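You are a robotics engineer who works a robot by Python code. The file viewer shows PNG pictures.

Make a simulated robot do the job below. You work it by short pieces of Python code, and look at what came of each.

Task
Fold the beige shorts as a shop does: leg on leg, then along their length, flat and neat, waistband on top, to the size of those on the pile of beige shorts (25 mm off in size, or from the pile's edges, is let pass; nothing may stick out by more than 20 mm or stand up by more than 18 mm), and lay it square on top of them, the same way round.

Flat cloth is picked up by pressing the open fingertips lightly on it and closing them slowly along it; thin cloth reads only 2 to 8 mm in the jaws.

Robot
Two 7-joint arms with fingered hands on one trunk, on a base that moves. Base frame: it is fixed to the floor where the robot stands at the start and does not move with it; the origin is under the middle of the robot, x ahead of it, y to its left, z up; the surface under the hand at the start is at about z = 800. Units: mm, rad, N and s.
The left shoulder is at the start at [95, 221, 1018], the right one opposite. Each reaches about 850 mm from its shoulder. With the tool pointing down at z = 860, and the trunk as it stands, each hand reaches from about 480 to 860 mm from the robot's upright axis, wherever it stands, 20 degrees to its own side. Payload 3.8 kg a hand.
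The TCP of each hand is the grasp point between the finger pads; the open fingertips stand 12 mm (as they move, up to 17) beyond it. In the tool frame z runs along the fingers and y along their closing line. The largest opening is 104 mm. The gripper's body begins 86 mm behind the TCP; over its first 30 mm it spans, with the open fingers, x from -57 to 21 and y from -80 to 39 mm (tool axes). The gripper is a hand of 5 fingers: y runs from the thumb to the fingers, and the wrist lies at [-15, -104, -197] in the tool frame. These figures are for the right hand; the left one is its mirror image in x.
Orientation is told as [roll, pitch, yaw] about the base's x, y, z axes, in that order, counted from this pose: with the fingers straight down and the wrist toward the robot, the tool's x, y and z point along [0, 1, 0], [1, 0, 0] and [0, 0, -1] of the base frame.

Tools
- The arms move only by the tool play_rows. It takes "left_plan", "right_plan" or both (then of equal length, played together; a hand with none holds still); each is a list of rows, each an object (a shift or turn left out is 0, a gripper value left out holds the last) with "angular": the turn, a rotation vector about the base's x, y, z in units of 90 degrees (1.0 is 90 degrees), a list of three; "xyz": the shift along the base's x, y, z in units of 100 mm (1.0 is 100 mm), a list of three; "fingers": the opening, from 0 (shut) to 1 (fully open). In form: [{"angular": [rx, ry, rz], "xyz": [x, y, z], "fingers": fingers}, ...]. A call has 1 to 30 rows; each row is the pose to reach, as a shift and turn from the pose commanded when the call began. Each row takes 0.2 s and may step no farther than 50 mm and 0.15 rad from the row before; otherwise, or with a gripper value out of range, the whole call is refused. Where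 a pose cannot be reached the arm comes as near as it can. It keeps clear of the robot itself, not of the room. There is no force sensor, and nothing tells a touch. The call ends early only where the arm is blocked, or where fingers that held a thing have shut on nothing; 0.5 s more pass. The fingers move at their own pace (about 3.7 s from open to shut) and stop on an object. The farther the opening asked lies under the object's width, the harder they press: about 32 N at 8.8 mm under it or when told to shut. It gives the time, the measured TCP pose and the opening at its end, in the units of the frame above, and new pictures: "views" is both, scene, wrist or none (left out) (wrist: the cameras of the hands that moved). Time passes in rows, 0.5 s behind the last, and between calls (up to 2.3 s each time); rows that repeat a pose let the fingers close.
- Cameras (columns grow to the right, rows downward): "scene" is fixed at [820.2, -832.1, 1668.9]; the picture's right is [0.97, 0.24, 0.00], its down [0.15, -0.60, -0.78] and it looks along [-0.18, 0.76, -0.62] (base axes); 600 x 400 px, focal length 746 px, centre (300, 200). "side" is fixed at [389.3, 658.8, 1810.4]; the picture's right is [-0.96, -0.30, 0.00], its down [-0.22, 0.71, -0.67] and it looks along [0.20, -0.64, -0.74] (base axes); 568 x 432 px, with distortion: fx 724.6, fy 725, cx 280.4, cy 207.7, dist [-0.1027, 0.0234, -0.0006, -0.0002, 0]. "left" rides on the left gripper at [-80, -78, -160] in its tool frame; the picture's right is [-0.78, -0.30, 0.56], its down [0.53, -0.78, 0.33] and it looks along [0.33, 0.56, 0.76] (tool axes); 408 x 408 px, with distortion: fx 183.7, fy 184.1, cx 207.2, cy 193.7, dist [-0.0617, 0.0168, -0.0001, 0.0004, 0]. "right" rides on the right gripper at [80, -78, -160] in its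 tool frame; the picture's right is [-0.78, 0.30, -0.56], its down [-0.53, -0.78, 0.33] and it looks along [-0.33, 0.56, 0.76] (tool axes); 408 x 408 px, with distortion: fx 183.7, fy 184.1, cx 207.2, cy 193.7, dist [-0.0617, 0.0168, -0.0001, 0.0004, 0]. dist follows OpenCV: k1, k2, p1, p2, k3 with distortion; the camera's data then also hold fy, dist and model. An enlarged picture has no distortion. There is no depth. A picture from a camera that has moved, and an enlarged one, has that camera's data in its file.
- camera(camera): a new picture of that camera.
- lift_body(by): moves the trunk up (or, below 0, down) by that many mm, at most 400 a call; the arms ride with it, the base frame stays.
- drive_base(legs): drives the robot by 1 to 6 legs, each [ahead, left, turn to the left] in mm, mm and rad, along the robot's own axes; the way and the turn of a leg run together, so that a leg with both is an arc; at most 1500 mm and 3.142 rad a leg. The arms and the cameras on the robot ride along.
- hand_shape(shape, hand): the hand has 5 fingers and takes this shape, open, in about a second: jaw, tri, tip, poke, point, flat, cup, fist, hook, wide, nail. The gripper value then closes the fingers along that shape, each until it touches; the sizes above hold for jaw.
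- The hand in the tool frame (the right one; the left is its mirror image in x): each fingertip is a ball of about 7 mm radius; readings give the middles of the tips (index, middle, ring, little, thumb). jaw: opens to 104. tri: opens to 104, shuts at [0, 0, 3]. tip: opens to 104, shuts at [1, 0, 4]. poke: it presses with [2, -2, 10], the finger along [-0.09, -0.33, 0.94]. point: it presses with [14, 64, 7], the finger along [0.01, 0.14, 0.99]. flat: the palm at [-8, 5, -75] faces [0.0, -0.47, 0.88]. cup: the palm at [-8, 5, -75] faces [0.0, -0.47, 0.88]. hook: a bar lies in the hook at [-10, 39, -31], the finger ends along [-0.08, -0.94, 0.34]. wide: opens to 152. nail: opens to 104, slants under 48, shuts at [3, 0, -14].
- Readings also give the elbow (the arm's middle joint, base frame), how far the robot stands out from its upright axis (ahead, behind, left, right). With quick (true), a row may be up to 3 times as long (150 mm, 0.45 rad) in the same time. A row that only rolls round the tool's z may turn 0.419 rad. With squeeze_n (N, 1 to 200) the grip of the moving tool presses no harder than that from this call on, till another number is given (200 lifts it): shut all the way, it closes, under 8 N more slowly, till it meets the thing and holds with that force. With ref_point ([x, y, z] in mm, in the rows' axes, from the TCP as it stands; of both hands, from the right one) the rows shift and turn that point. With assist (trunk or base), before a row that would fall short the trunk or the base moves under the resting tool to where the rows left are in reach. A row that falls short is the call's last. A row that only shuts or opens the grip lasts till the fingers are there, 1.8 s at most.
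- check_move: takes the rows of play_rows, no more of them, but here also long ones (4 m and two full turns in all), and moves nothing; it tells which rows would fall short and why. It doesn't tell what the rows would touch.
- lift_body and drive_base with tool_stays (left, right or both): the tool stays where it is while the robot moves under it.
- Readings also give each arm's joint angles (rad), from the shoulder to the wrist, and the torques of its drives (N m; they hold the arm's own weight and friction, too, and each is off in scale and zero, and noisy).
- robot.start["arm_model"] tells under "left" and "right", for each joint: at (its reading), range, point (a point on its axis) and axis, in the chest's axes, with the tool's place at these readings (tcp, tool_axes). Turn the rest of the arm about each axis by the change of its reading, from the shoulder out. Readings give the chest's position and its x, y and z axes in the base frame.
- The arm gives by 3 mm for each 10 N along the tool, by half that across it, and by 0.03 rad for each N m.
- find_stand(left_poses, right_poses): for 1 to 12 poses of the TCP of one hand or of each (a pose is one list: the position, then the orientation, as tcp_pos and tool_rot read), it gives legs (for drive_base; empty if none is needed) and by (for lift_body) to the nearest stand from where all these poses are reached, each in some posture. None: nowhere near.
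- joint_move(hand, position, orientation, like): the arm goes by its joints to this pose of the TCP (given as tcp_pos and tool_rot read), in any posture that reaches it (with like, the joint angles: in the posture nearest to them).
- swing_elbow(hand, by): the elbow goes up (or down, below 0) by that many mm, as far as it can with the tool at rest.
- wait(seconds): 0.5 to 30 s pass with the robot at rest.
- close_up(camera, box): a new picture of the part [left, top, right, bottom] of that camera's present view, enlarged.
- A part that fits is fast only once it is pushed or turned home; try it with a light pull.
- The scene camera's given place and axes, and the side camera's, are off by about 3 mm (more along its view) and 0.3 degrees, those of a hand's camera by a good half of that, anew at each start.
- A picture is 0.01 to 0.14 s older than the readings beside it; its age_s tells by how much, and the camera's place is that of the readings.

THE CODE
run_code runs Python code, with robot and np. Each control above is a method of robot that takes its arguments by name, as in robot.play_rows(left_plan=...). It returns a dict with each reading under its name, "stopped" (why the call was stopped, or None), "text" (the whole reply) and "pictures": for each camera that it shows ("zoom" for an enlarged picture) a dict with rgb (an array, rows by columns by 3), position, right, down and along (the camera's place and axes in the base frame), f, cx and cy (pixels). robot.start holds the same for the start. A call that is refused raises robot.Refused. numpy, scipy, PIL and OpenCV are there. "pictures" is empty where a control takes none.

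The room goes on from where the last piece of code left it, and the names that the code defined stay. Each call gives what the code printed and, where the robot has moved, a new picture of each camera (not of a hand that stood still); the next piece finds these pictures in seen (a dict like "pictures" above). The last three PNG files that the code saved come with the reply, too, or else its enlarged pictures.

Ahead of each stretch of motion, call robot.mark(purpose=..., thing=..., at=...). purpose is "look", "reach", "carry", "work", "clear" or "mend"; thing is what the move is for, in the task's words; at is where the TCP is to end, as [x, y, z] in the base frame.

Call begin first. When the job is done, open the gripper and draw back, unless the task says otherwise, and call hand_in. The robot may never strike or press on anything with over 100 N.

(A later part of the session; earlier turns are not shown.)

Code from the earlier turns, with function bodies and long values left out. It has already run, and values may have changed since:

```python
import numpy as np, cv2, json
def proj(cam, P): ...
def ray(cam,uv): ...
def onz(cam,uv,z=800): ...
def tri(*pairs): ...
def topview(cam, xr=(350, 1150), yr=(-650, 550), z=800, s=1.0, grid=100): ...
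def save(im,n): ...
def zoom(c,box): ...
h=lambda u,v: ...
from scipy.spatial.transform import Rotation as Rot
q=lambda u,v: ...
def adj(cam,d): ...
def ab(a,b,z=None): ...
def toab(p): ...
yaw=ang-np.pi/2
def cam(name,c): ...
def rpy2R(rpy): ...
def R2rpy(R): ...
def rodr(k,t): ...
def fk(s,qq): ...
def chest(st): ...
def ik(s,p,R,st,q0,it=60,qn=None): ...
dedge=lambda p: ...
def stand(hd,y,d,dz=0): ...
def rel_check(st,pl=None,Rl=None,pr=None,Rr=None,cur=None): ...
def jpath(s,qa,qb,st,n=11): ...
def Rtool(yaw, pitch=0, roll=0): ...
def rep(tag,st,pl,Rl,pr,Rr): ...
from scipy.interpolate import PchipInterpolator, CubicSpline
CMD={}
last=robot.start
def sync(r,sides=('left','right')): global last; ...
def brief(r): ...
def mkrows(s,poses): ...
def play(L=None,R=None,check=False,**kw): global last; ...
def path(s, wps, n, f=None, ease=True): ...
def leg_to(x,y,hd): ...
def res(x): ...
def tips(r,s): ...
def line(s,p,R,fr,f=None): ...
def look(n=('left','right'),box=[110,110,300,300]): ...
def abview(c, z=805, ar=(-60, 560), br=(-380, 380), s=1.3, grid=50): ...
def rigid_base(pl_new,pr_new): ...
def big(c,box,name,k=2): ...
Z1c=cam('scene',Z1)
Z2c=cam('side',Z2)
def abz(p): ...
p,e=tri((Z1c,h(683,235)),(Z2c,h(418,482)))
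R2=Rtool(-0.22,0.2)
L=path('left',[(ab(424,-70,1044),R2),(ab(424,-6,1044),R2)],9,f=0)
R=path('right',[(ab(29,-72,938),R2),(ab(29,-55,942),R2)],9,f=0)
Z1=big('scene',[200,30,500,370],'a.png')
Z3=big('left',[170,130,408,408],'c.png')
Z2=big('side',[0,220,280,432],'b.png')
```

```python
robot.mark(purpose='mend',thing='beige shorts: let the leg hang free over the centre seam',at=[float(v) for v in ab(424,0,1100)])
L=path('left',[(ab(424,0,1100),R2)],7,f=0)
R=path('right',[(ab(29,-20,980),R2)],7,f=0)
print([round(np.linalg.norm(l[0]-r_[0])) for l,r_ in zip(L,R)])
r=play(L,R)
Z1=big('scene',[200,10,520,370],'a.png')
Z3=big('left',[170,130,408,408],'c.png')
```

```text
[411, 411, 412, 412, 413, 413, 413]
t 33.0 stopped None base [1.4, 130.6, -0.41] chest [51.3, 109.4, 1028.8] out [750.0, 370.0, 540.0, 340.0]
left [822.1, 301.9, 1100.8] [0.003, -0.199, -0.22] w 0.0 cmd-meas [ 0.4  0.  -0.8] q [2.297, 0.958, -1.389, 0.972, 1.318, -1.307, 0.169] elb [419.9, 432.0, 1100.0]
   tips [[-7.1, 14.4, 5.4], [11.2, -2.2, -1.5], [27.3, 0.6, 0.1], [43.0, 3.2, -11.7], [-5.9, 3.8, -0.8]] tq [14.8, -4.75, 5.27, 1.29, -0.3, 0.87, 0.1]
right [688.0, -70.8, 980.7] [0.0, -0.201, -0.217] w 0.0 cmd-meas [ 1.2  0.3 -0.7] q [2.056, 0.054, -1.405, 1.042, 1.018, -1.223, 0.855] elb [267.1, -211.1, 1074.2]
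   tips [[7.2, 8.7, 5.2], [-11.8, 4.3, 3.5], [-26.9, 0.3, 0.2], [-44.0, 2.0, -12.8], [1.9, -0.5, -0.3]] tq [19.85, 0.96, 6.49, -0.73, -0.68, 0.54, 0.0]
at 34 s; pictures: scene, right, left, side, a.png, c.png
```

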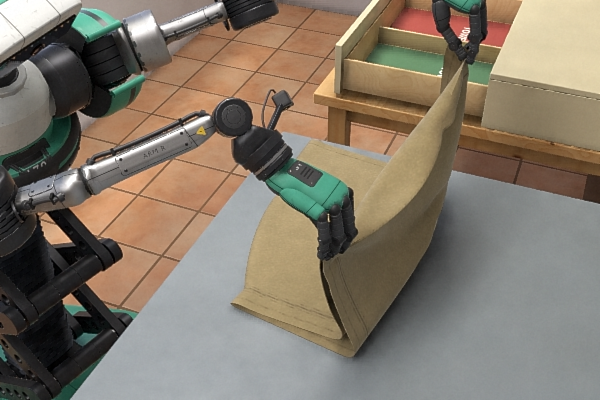

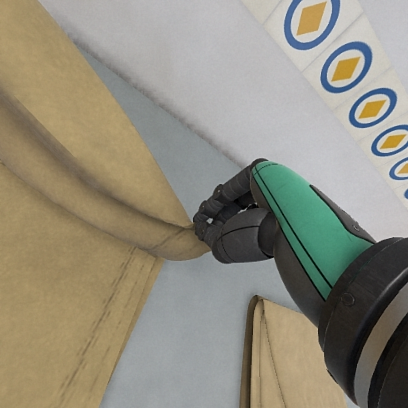

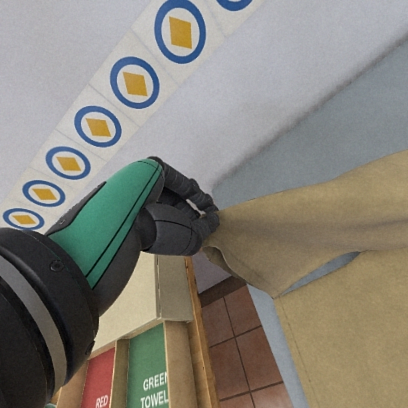

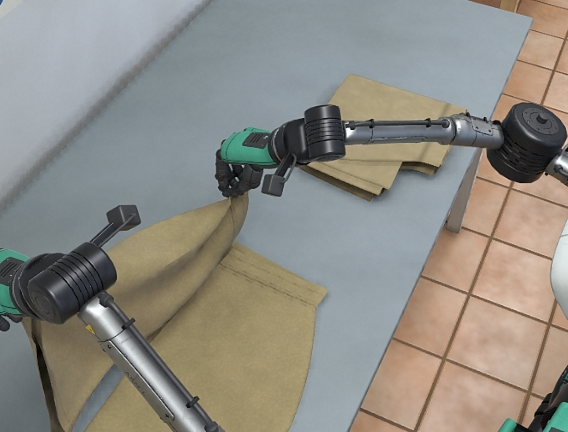

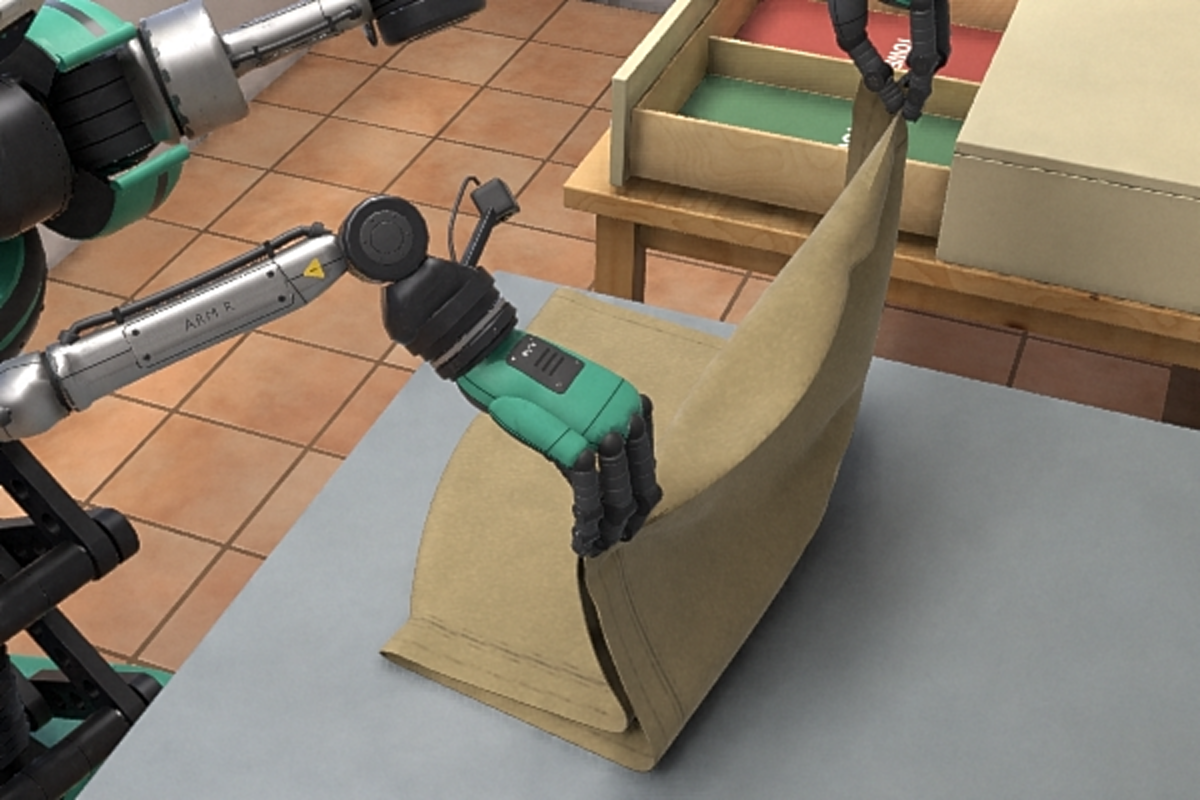

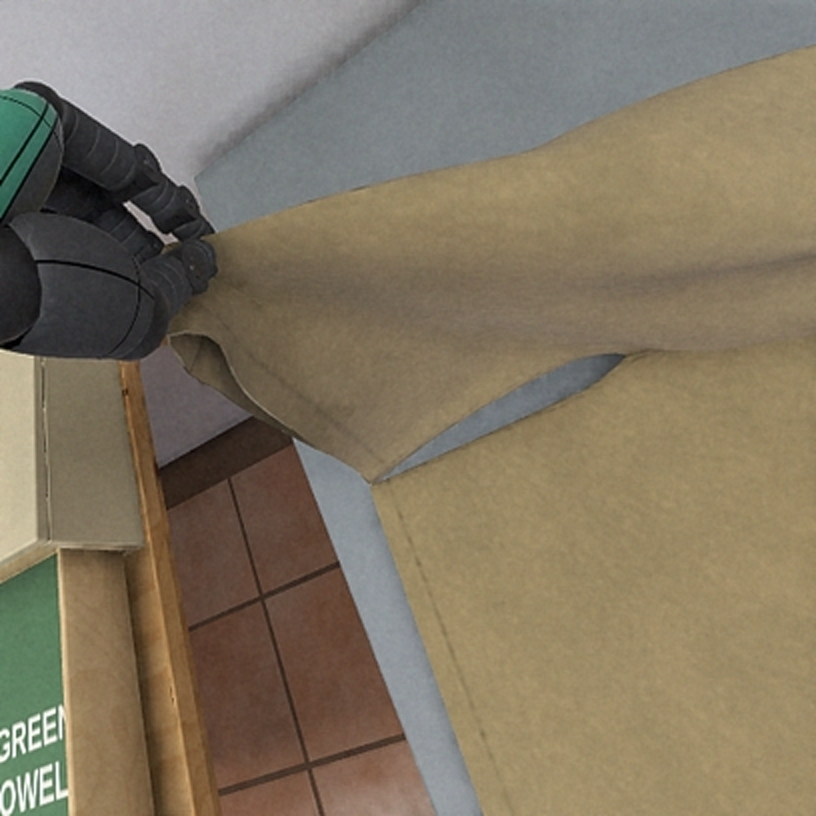

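```python
robot.mark(purpose='work',thing='beige shorts: lay the far leg on the near leg',at=[float(v) for v in ab(430,-285,824)])
Ra=Rtool(-0.25,0.22);Rb=Rtool(yaw,0.3)
lw=[(425,3,1078,R2),(425,-27,1060,R2),(426,-62,1030,Ra),(427,-100,995,Ra),(428,-200,898,Rb),(429,-255,850,Rb),(430,-272,834,Rb)]
rw=[(29,-22,966),(29,-36,952),(29,-56,933),(28,-76,913),(28,-126,866),(27,-150,843),(27,-158,833)]
def path2(lw,rw,n,f=None,ease=True):
    # both hands share one parameter
    out=[]
    Ws=[[CMD['left']]+lw,[CMD['right']]+rw]
    dl=np.max([np.linalg.norm(np.diff([w[0] for w in W],axis=0),axis=1)+200*np.array([Rot.from_matrix(W[i+1][1]@W[i][1].T).magnitude() for i in range(len(W)-1)]) for W in Ws],axis=0)+1e-6
    u=np.r_[0,np.cumsum(dl)];u/=u[-1]; t=np.arange(1,n+1)/n
    if ease: t=0.35*t+0.65*(0.5-0.5*np.cos(np.pi*t))
    t=np.clip(t,0,1)
    for W in Ws:
        Rs=Rot.from_matrix(np.array([w[1] for w in W])); pp=PchipInterpolator(u,np.array([w[0] for w in W],float))(t)
        rr=(Rot.from_rotvec(PchipInterpolator(u,(Rs*Rs[0].inv()).as_rotvec())(t))*Rs[0]).as_matrix()
        out.append([(pp[i],rr[i],f) for i in range(n)])
    return out
L,R=path2([(ab(*w[:3]),w[3]) for w in lw],[(ab(*v),w[3]) for v,w in zip(rw,lw)],24,f=0)
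print([round(np.linalg.norm(l[0]-r_[0])) for l,r_ in zip(L,R)])
t=play(L,R,check=True)
if 'every row' in t:
    r=play(L,R)
    Z1=big('scene',[200,100,500,370],'a.png')
    Z3=big('left',[130,100,408,408],'c.png')
```

```text
[413, 413, 412, 411, 411, 410, 409, 409, 408, 408, 408, 407, 407, 407, 407, 407, 408, 410, 411, 413, 415, 416, 418, 419]
every row is in reach
left fingertips at the last pose, as now bent (base frame): [[576.0, 375.0, 834.0], [563.0, 398.0, 835.0], [572.0, 412.0, 835.0], [575.0, 428.0, 847.0], [564.0, 380.0, 837.0]]
right fingertips at the last pose, as now bent (base frame): [[567.0, -29.0, 832.0], [557.0, -45.0, 832.0], [548.0, -58.0, 834.0], [542.0, -73.0, 846.0], [555.0, -30.0, 834.0]]
t 39.3 stopped None base [1.4, 130.5, -0.41] chest [51.1, 109.5, 1028.6] out [610.0, 370.0, 520.0, 340.0]
left [562.4, 386.3, 835.8] [-0.003, -0.3, -0.295] w 0.0 cmd-meas [ 1.5 -0.  -1.8] q [1.997, 2.283, -1.723, 2.388, 1.183, -0.67, 0.363] elb [115.9, 584.1, 992.1]
   tips [[-7.1, 14.4, 5.4], [11.2, -2.2, -1.5], [27.3, 0.6, 0.1], [43.0, 3.2, -11.7], [-5.9, 3.8, -0.8]] tq [0.09, -1.95, 6.54, 0.75, -0.19, 0.72, 0.01]
right [554.9, -32.9, 834.0] [0.0, -0.295, -0.288] w 0.0 cmd-meas [ 1.6  0.4 -1. ] q [1.876, 0.339, -1.635, 1.873, 0.604, -1.41, 1.529] elb [232.0, -285.0, 1014.2]
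   tips [[7.2, 8.7, 5.2], [-11.8, 4.3, 3.5], [-26.9, 0.3, 0.2], [-44.0, 2.0, -12.8], [1.9, -0.5, -0.3]] tq [15.31, -0.19, 7.65, -0.58, -0.86, 0.02, -0.01]
at 40 s; pictures: scene, right, left, side, a.png, c.png
```

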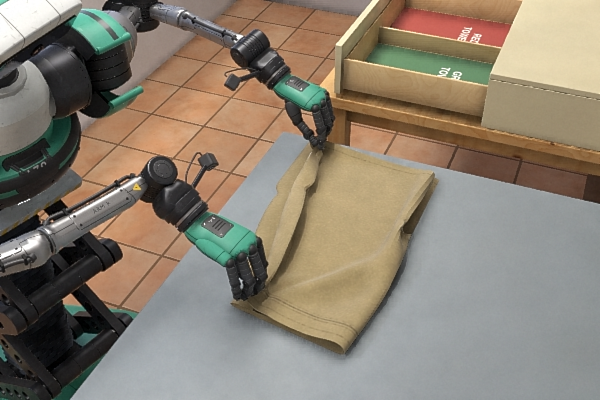

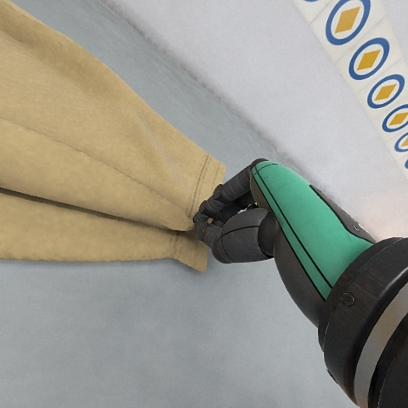

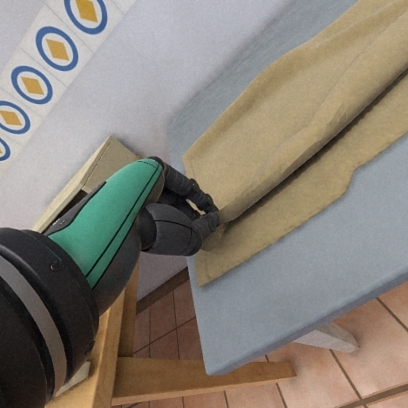

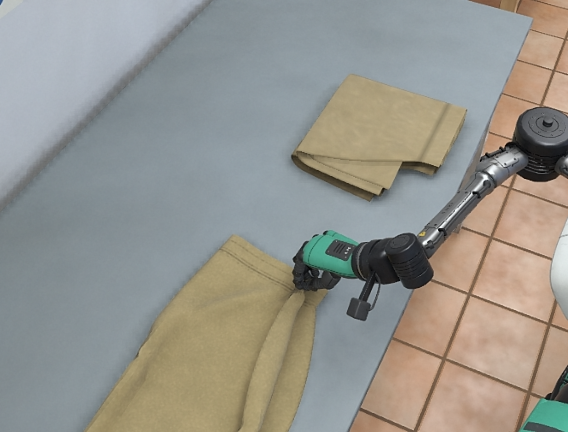

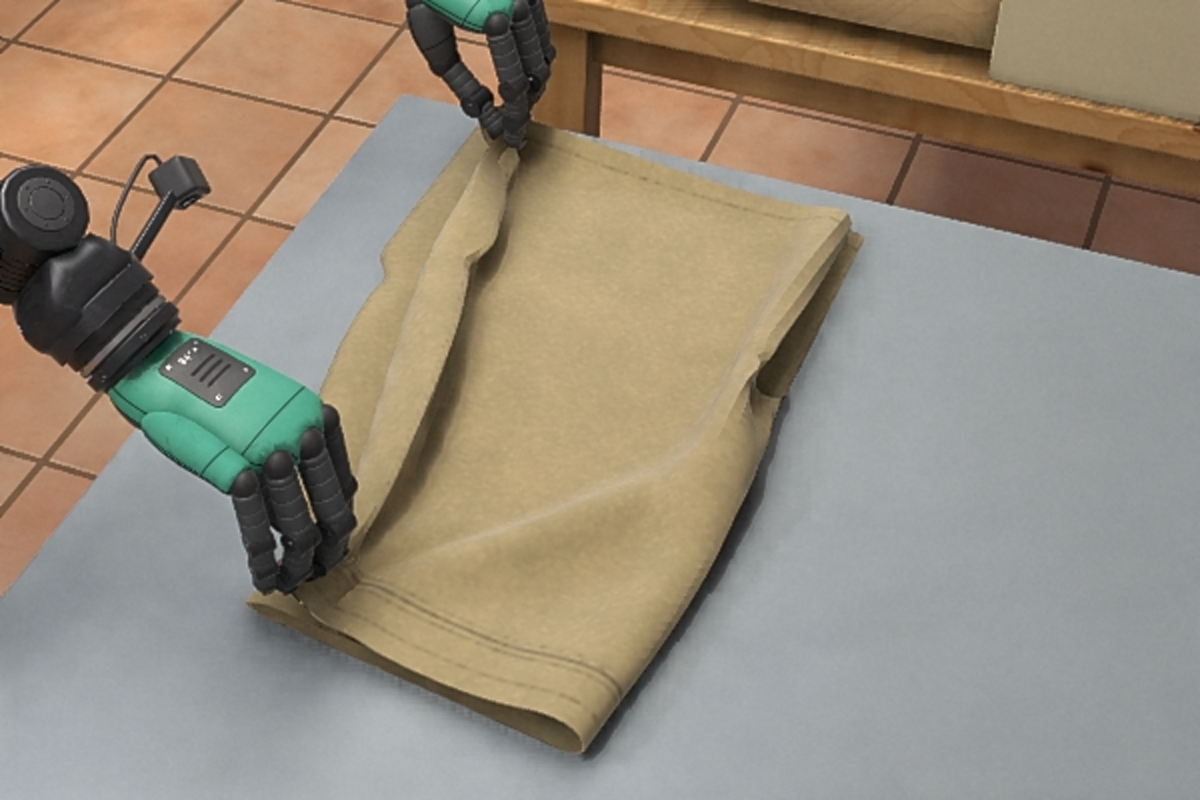

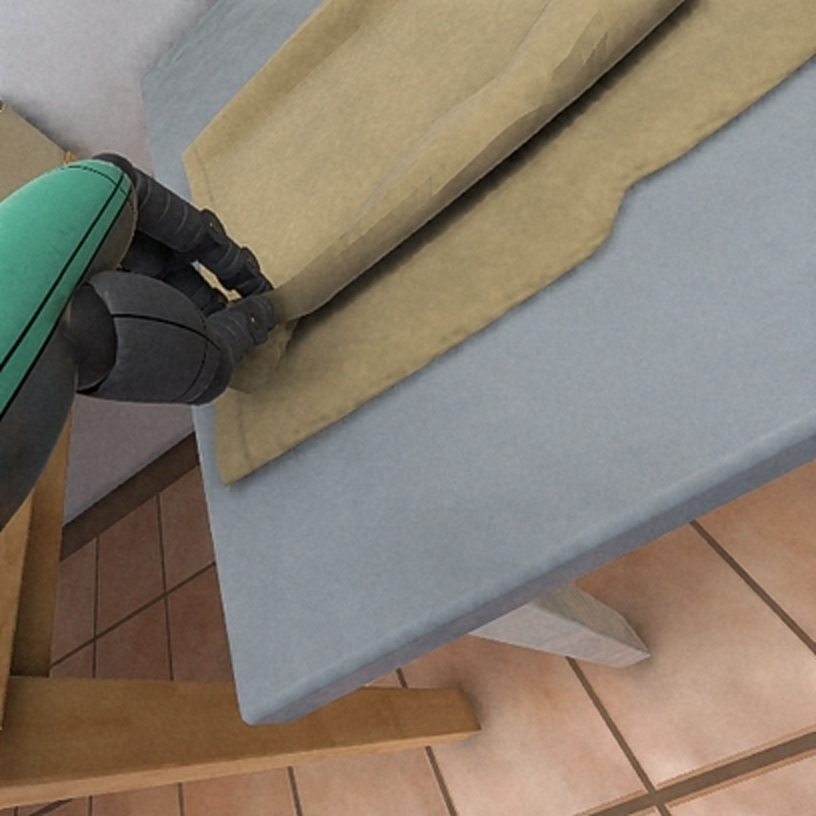

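```python
Z2=zoom('side',[70,220,350,432]); Z5=big('right',[0,100,260,330],'c.png')
kw=dict(ar=(-40,520),br=(-360,60),s=1.6)
save(np.hstack([abview(cam('scene',Z1),z=812,**kw),abview(cam('side',Z2),z=812,**kw)]),'a.png')
save(cv2.resize(Z2['rgb'],None,fx=2,fy=2,interpolation=cv2.INTER_CUBIC),'b.png')
```

```text
at 40 s; pictures: c.png, a.png, b.png
```

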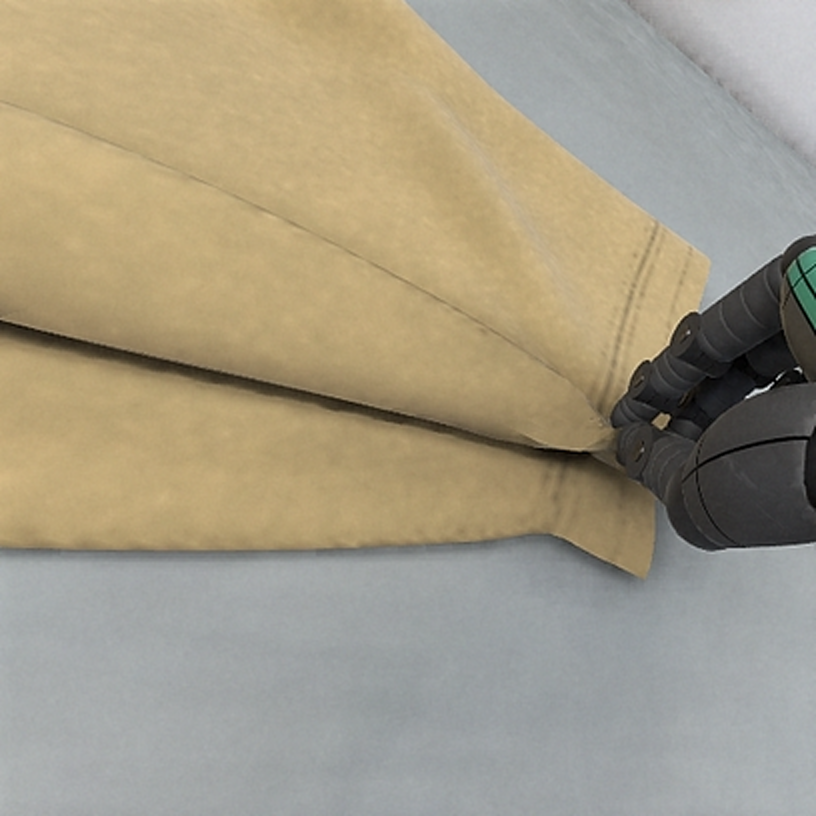

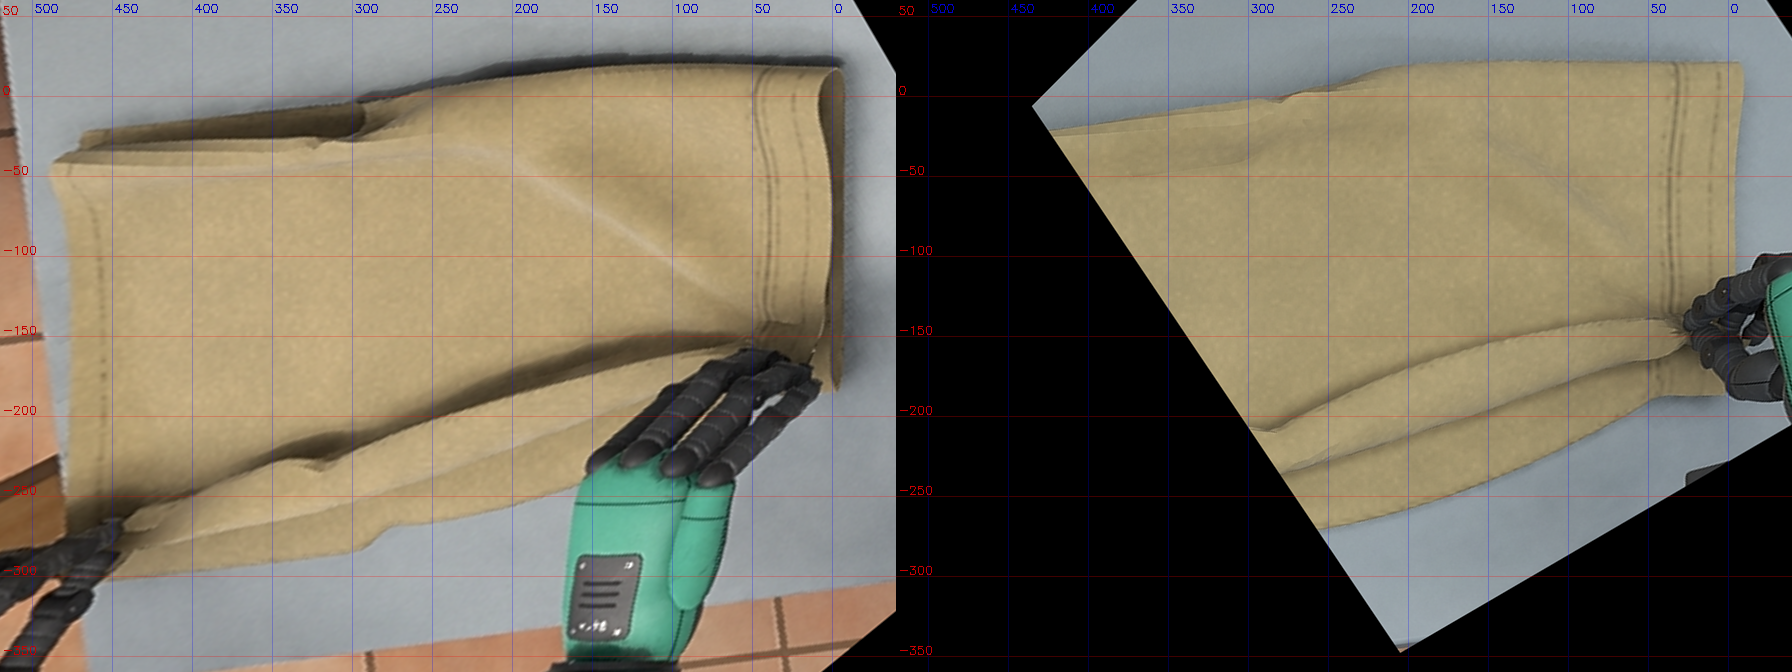

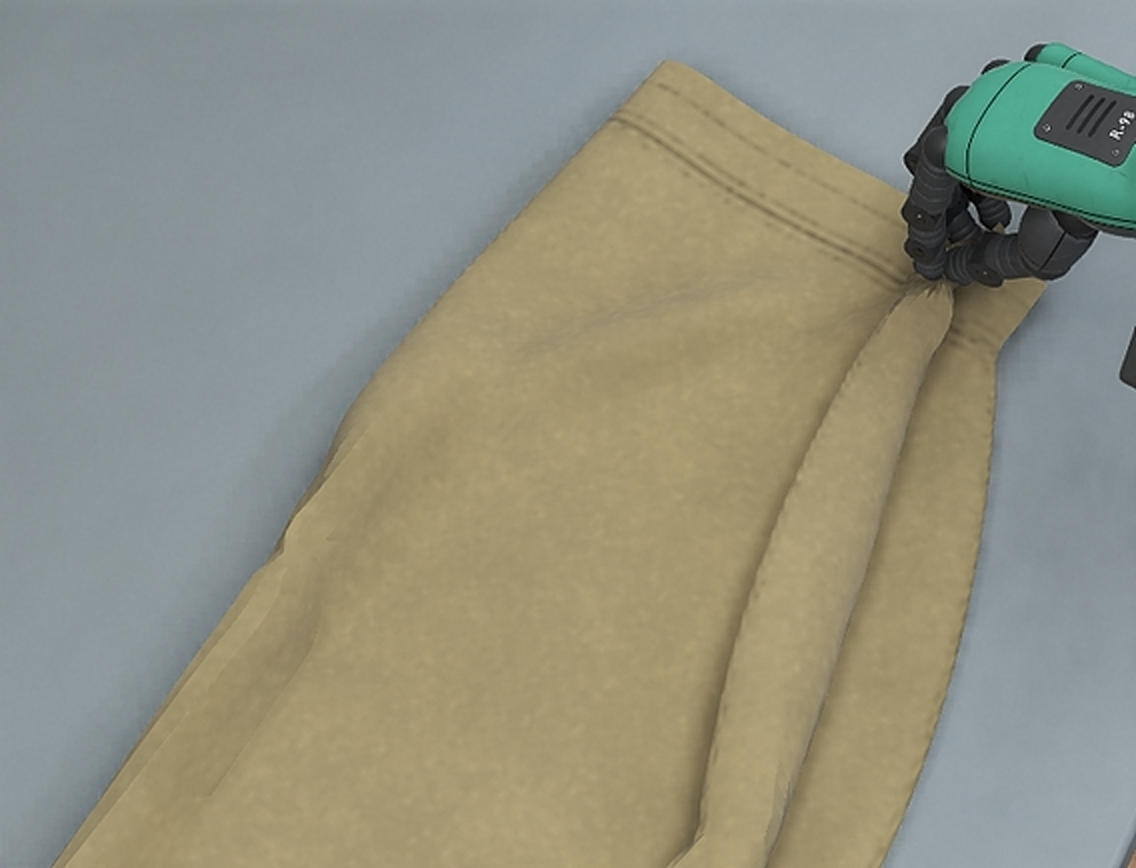

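```python
Rb=Rtool(yaw,0.3)
L,R=path2([(ab(429,-295,826),Rb)],[(ab(28,-181,826),Rb)],7,f=0)
t=play(L,R,check=True)
if 'every row' in t:
    r=play(L,R)
    Z1=big('scene',[200,100,500,370],'a.png')
    Z3=big('left',[130,100,408,408],'b.png')
    Z5=big('right',[0,100,260,330],'c.png')
```

```text
every row is in reach
left fingertips at the last pose, as now bent (base frame): [[554.0, 381.0, 826.0], [541.0, 403.0, 827.0], [549.0, 418.0, 827.0], [552.0, 433.0, 839.0], [542.0, 385.0, 829.0]]
right fingertips at the last pose, as now bent (base frame): [[546.0, -21.0, 825.0], [535.0, -38.0, 825.0], [526.0, -51.0, 827.0], [520.0, -66.0, 839.0], [534.0, -23.0, 827.0]]
t 41.5 stopped None base [1.5, 130.6, -0.41] chest [51.1, 109.5, 1028.5] out [590.0, 370.0, 510.0, 340.0]
left [540.8, 391.9, 827.6] [-0.003, -0.299, -0.295] w 0.0 cmd-meas [ 0.8  0.1 -1.6] q [1.967, 2.374, -1.733, 2.438, 1.203, -0.63, 0.312] elb [89.1, 578.0, 994.9]
   tips [[-7.1, 14.4, 5.4], [11.2, -2.2, -1.5], [26.6, 1.7, 0.8], [43.0, 3.2, -11.7], [-5.9, 3.8, -0.8]] tq [-0.63, -2.17, 6.07, 0.41, -0.17, 0.73, 0.08]
right [533.1, -25.1, 826.7] [0.0, -0.297, -0.288] w 0.0 cmd-meas [ 1.7  0.2 -0.7] q [1.874, 0.349, -1.656, 1.951, 0.588, -1.454, 1.583] elb [229.9, -288.0, 1012.9]
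   tips [[7.2, 8.7, 5.2], [-11.8, 4.3, 3.5], [-27.4, 0.3, 0.7], [-44.0, 2.0, -12.8], [1.9, -0.5, -0.3]] tq [14.93, 0.55, 7.65, -0.15, -0.8, -0.18, 0.02]
at 41 s; pictures: scene, right, left, side, a.png, b.png, c.png
```

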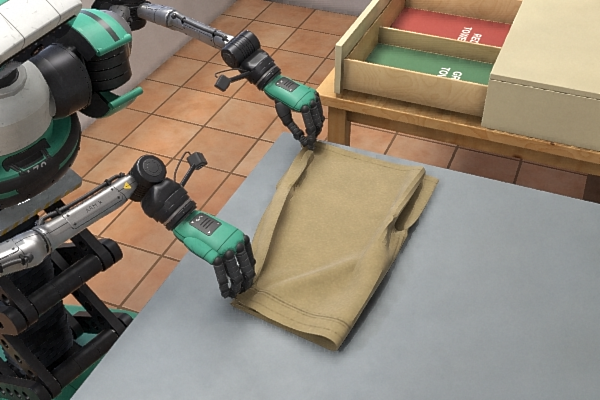

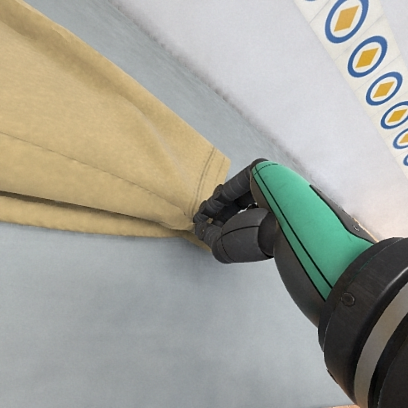

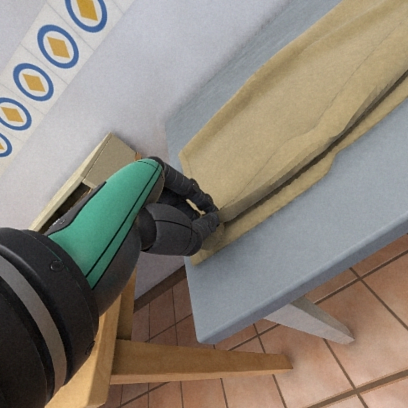

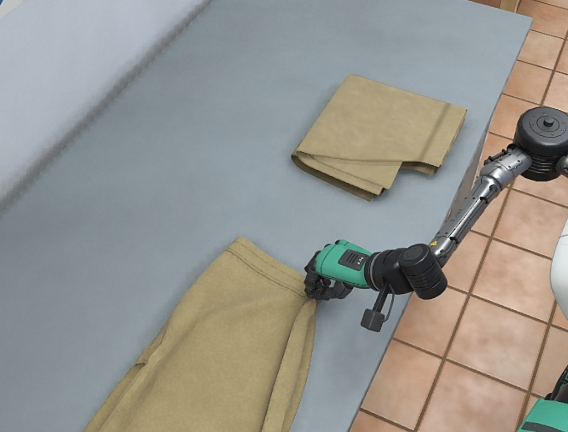

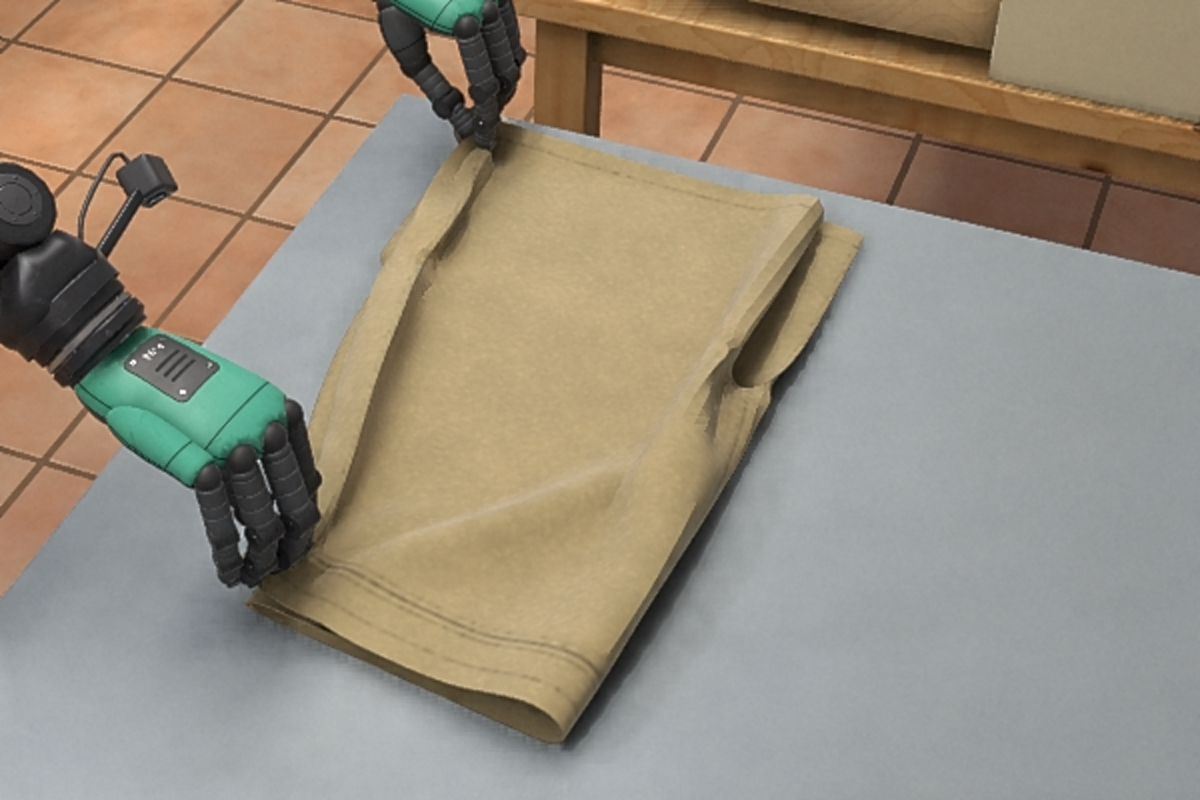

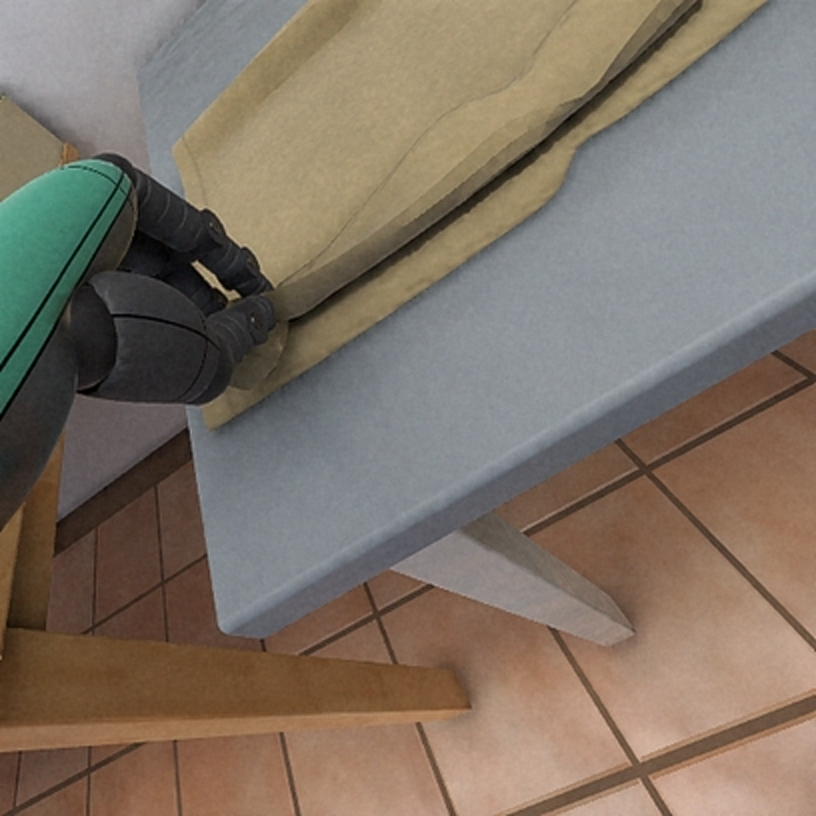

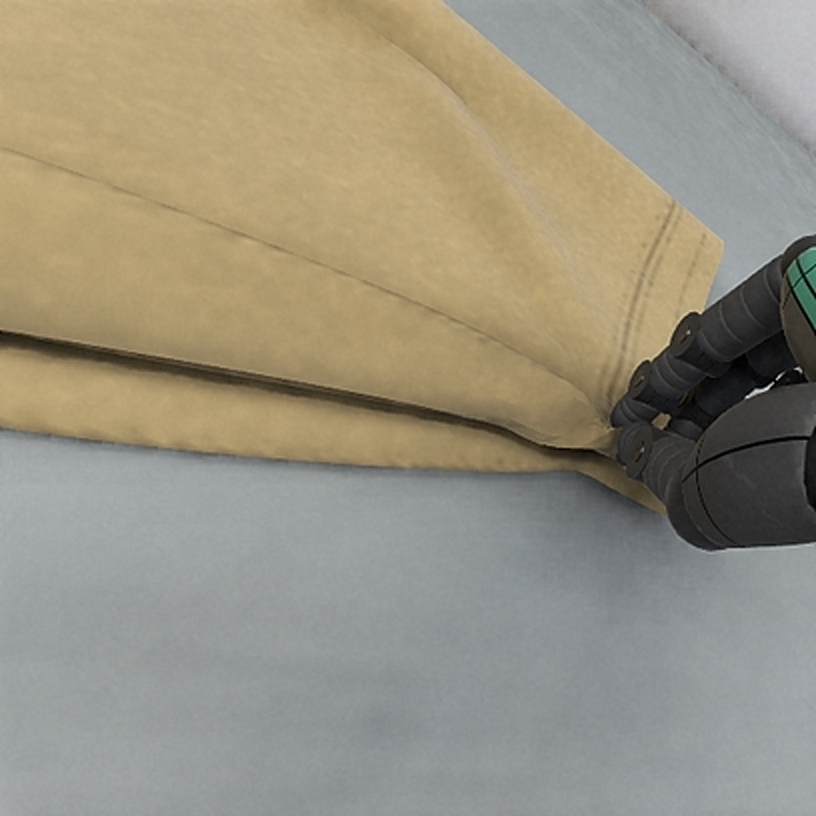

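```python
robot.mark(purpose='mend',thing='beige shorts: lay the top leg anew, edge on edge',at=[float(v) for v in ab(430,-272,828)])
lw=[(428,-205,908,Rb),(427,-100,1010,Ra),(425,-35,1078,R2),(424,2,1098,R2)]
rw=[(28,-133,872),(28,-78,925),(29,-38,964),(29,-18,980)]
L,R=path2([(ab(*w[:3]),w[3]) for w in lw],[(ab(*v),w[3]) for v,w in zip(rw,lw)],16,f=0)
print([round(np.linalg.norm(l[0]-r_[0])) for l,r_ in zip(L,R)])
r=play(L,R)
Z1=big('scene',[200,10,520,370],'a.png')
Z3=big('left',[170,130,408,408],'c.png')
```

```text
[416, 414, 412, 410, 409, 407, 407, 407, 408, 409, 410, 411, 412, 412, 413, 413]
t 45.2 stopped None base [1.4, 130.5, -0.41] chest [51.0, 109.6, 1029.0] out [760.0, 370.0, 540.0, 340.0]
left [823.1, 301.5, 1099.0] [-0.004, -0.203, -0.222] w 0.0 cmd-meas [ 1.4 -0.2 -1. ] q [2.272, 0.958, -1.351, 0.974, 1.302, -1.309, 0.168] elb [422.1, 432.1, 1096.1]
   tips [[-7.1, 14.4, 5.4], [11.2, -2.2, -1.5], [27.5, 1.6, -0.1], [43.0, 3.2, -11.7], [-5.9, 3.8, -0.8]] tq [13.98, -4.89, 5.07, 1.43, -0.28, 1.05, 0.09]
right [690.4, -70.8, 980.9] [0.004, -0.204, -0.222] w 0.0 cmd-meas [ 0.8 -0.2 -0.9] q [2.066, 0.049, -1.422, 1.028, 1.031, -1.211, 0.859] elb [267.0, -209.0, 1076.2]
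   tips [[7.2, 8.7, 5.2], [-11.8, 4.3, 3.5], [-27.4, 0.3, 0.7], [-44.0, 2.0, -12.8], [1.9, -0.5, -0.3]] tq [19.72, 2.0, 6.12, -0.47, -0.7, 0.62, 0.06]
at 46 s; pictures: scene, right, left, side, a.png, c.png
```

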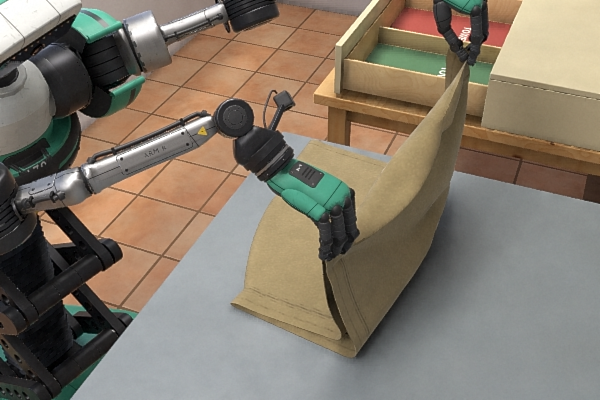

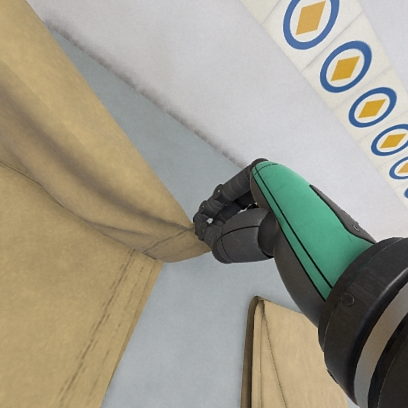

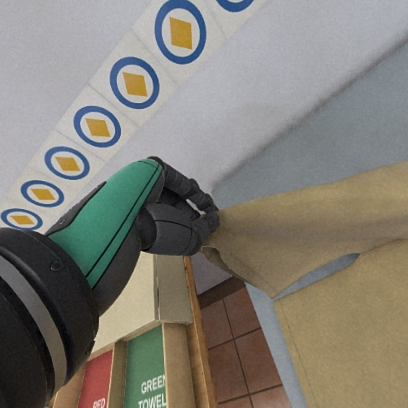

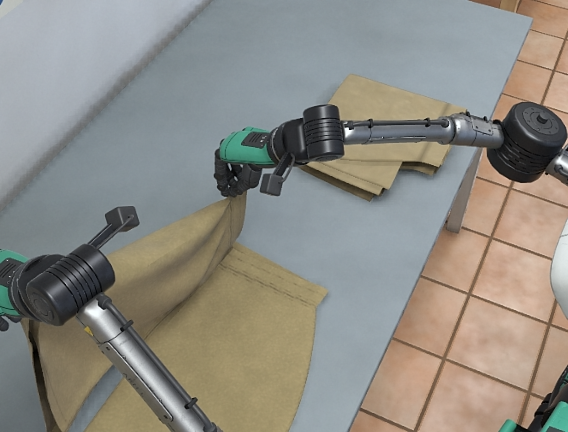

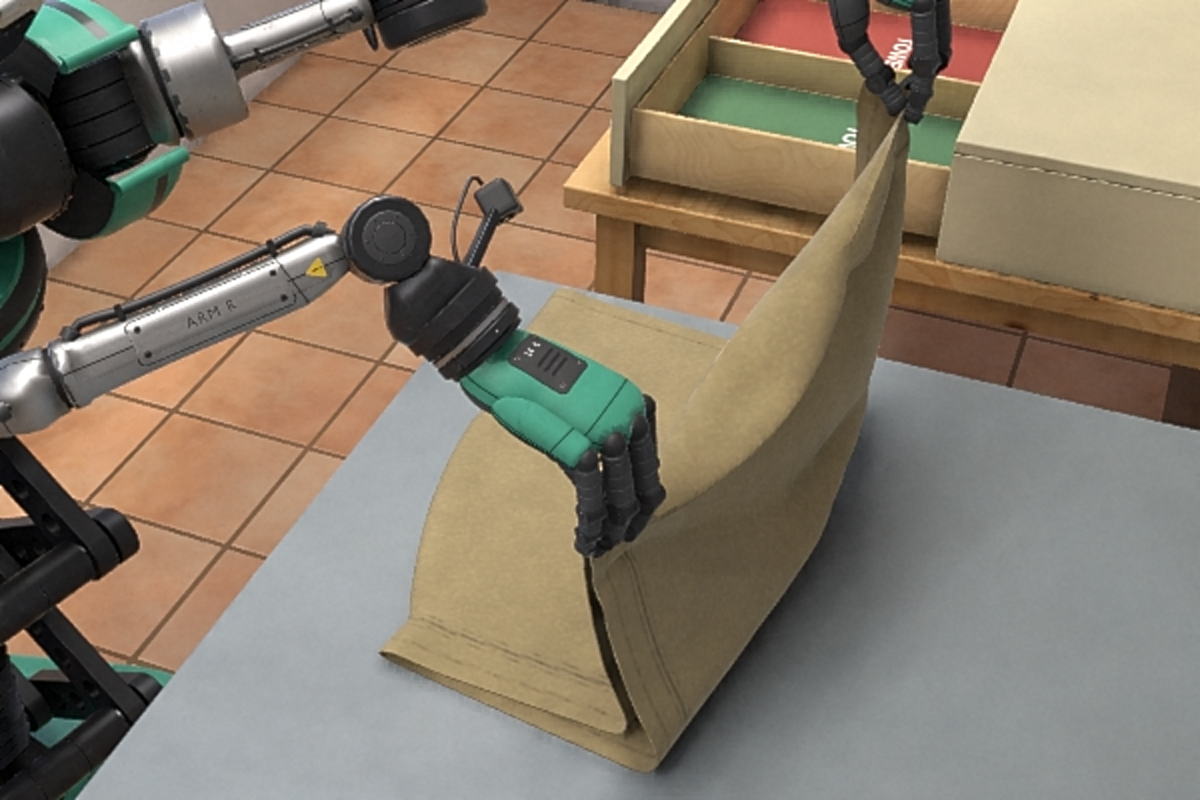

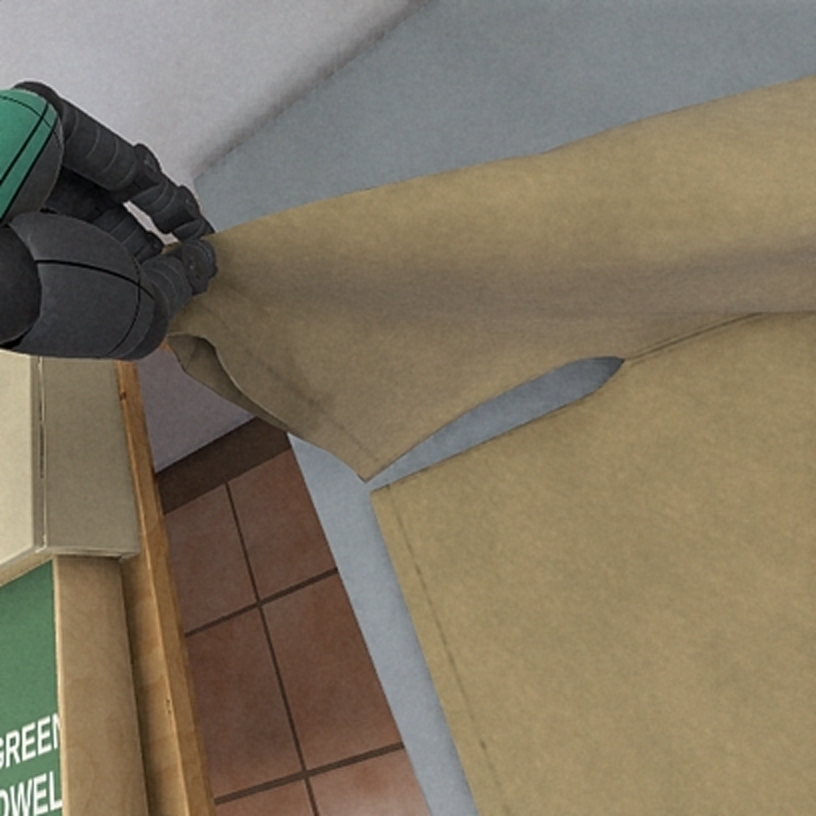

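```python
robot.mark(purpose='work',thing='beige shorts: lay the far leg on the near leg',at=[float(v) for v in ab(430,-272,828)])
Rc_=Rtool(yaw,0.42)
lw=[(425,10,1076,R2),(425,-22,1058,R2),(426,-58,1030,Ra),(427,-100,990,Rb),(428,-195,897,Rc_),(429,-250,848,Rc_),(430,-272,828,Rc_)]
rw=[(29,-20,966),(29,-38,952),(29,-60,932),(29,-86,908),(28,-142,858),(28,-170,835),(27,-181,826)]
L,R=path2([(ab(*w[:3]),w[3]) for w in lw],[(ab(*v),w[3]) for v,w in zip(rw,lw)],24,f=0)
print([round(np.linalg.norm(l[0]-r_[0])) for l,r_ in zip(L,R)])
r=play(L,R)
Z1=big('scene',[200,100,500,370],'a.png')
Z3=big('left',[130,100,408,408],'b.png')
Z5=big('right',[0,100,260,330],'c.png')
```

```text
[413, 412, 412, 411, 410, 410, 409, 409, 408, 407, 406, 406, 405, 405, 405, 405, 405, 406, 407, 408, 409, 410, 412, 413]
t 51.3 stopped None base [1.4, 130.5, -0.41] chest [50.6, 109.6, 1029.4] out [580.0, 370.0, 520.0, 350.0]
left [562.4, 387.0, 830.1] [-0.003, -0.415, -0.29] w 0.0 cmd-meas [ 1.5 -0.7 -2.1] q [1.901, 2.337, -1.766, 2.414, 1.007, -0.445, 0.485] elb [98.2, 580.9, 1007.8]
   tips [[-7.1, 14.4, 5.4], [11.2, -2.2, -1.5], [27.5, 1.6, -0.1], [43.0, 3.2, -11.7], [-5.9, 3.8, -0.8]] tq [-0.54, -1.55, 6.15, 0.79, -0.12, 0.86, 0.02]
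right [533.4, -26.2, 827.5] [-0.002, -0.419, -0.293] w 0.0 cmd-meas [ 1.1  0.4 -1.5] q [1.861, 0.353, -1.71, 2.0, 0.424, -1.484, 1.665] elb [228.9, -289.1, 1009.0]
   tips [[7.2, 8.7, 5.2], [-11.8, 4.3, 3.5], [-27.4, 0.3, 0.7], [-44.0, 2.0, -12.8], [1.9, -0.5, -0.3]] tq [14.44, 0.03, 7.39, 0.16, -0.89, -0.31, 0.03]
at 52 s; pictures: scene, right, left, side, a.png, b.png, c.png
```

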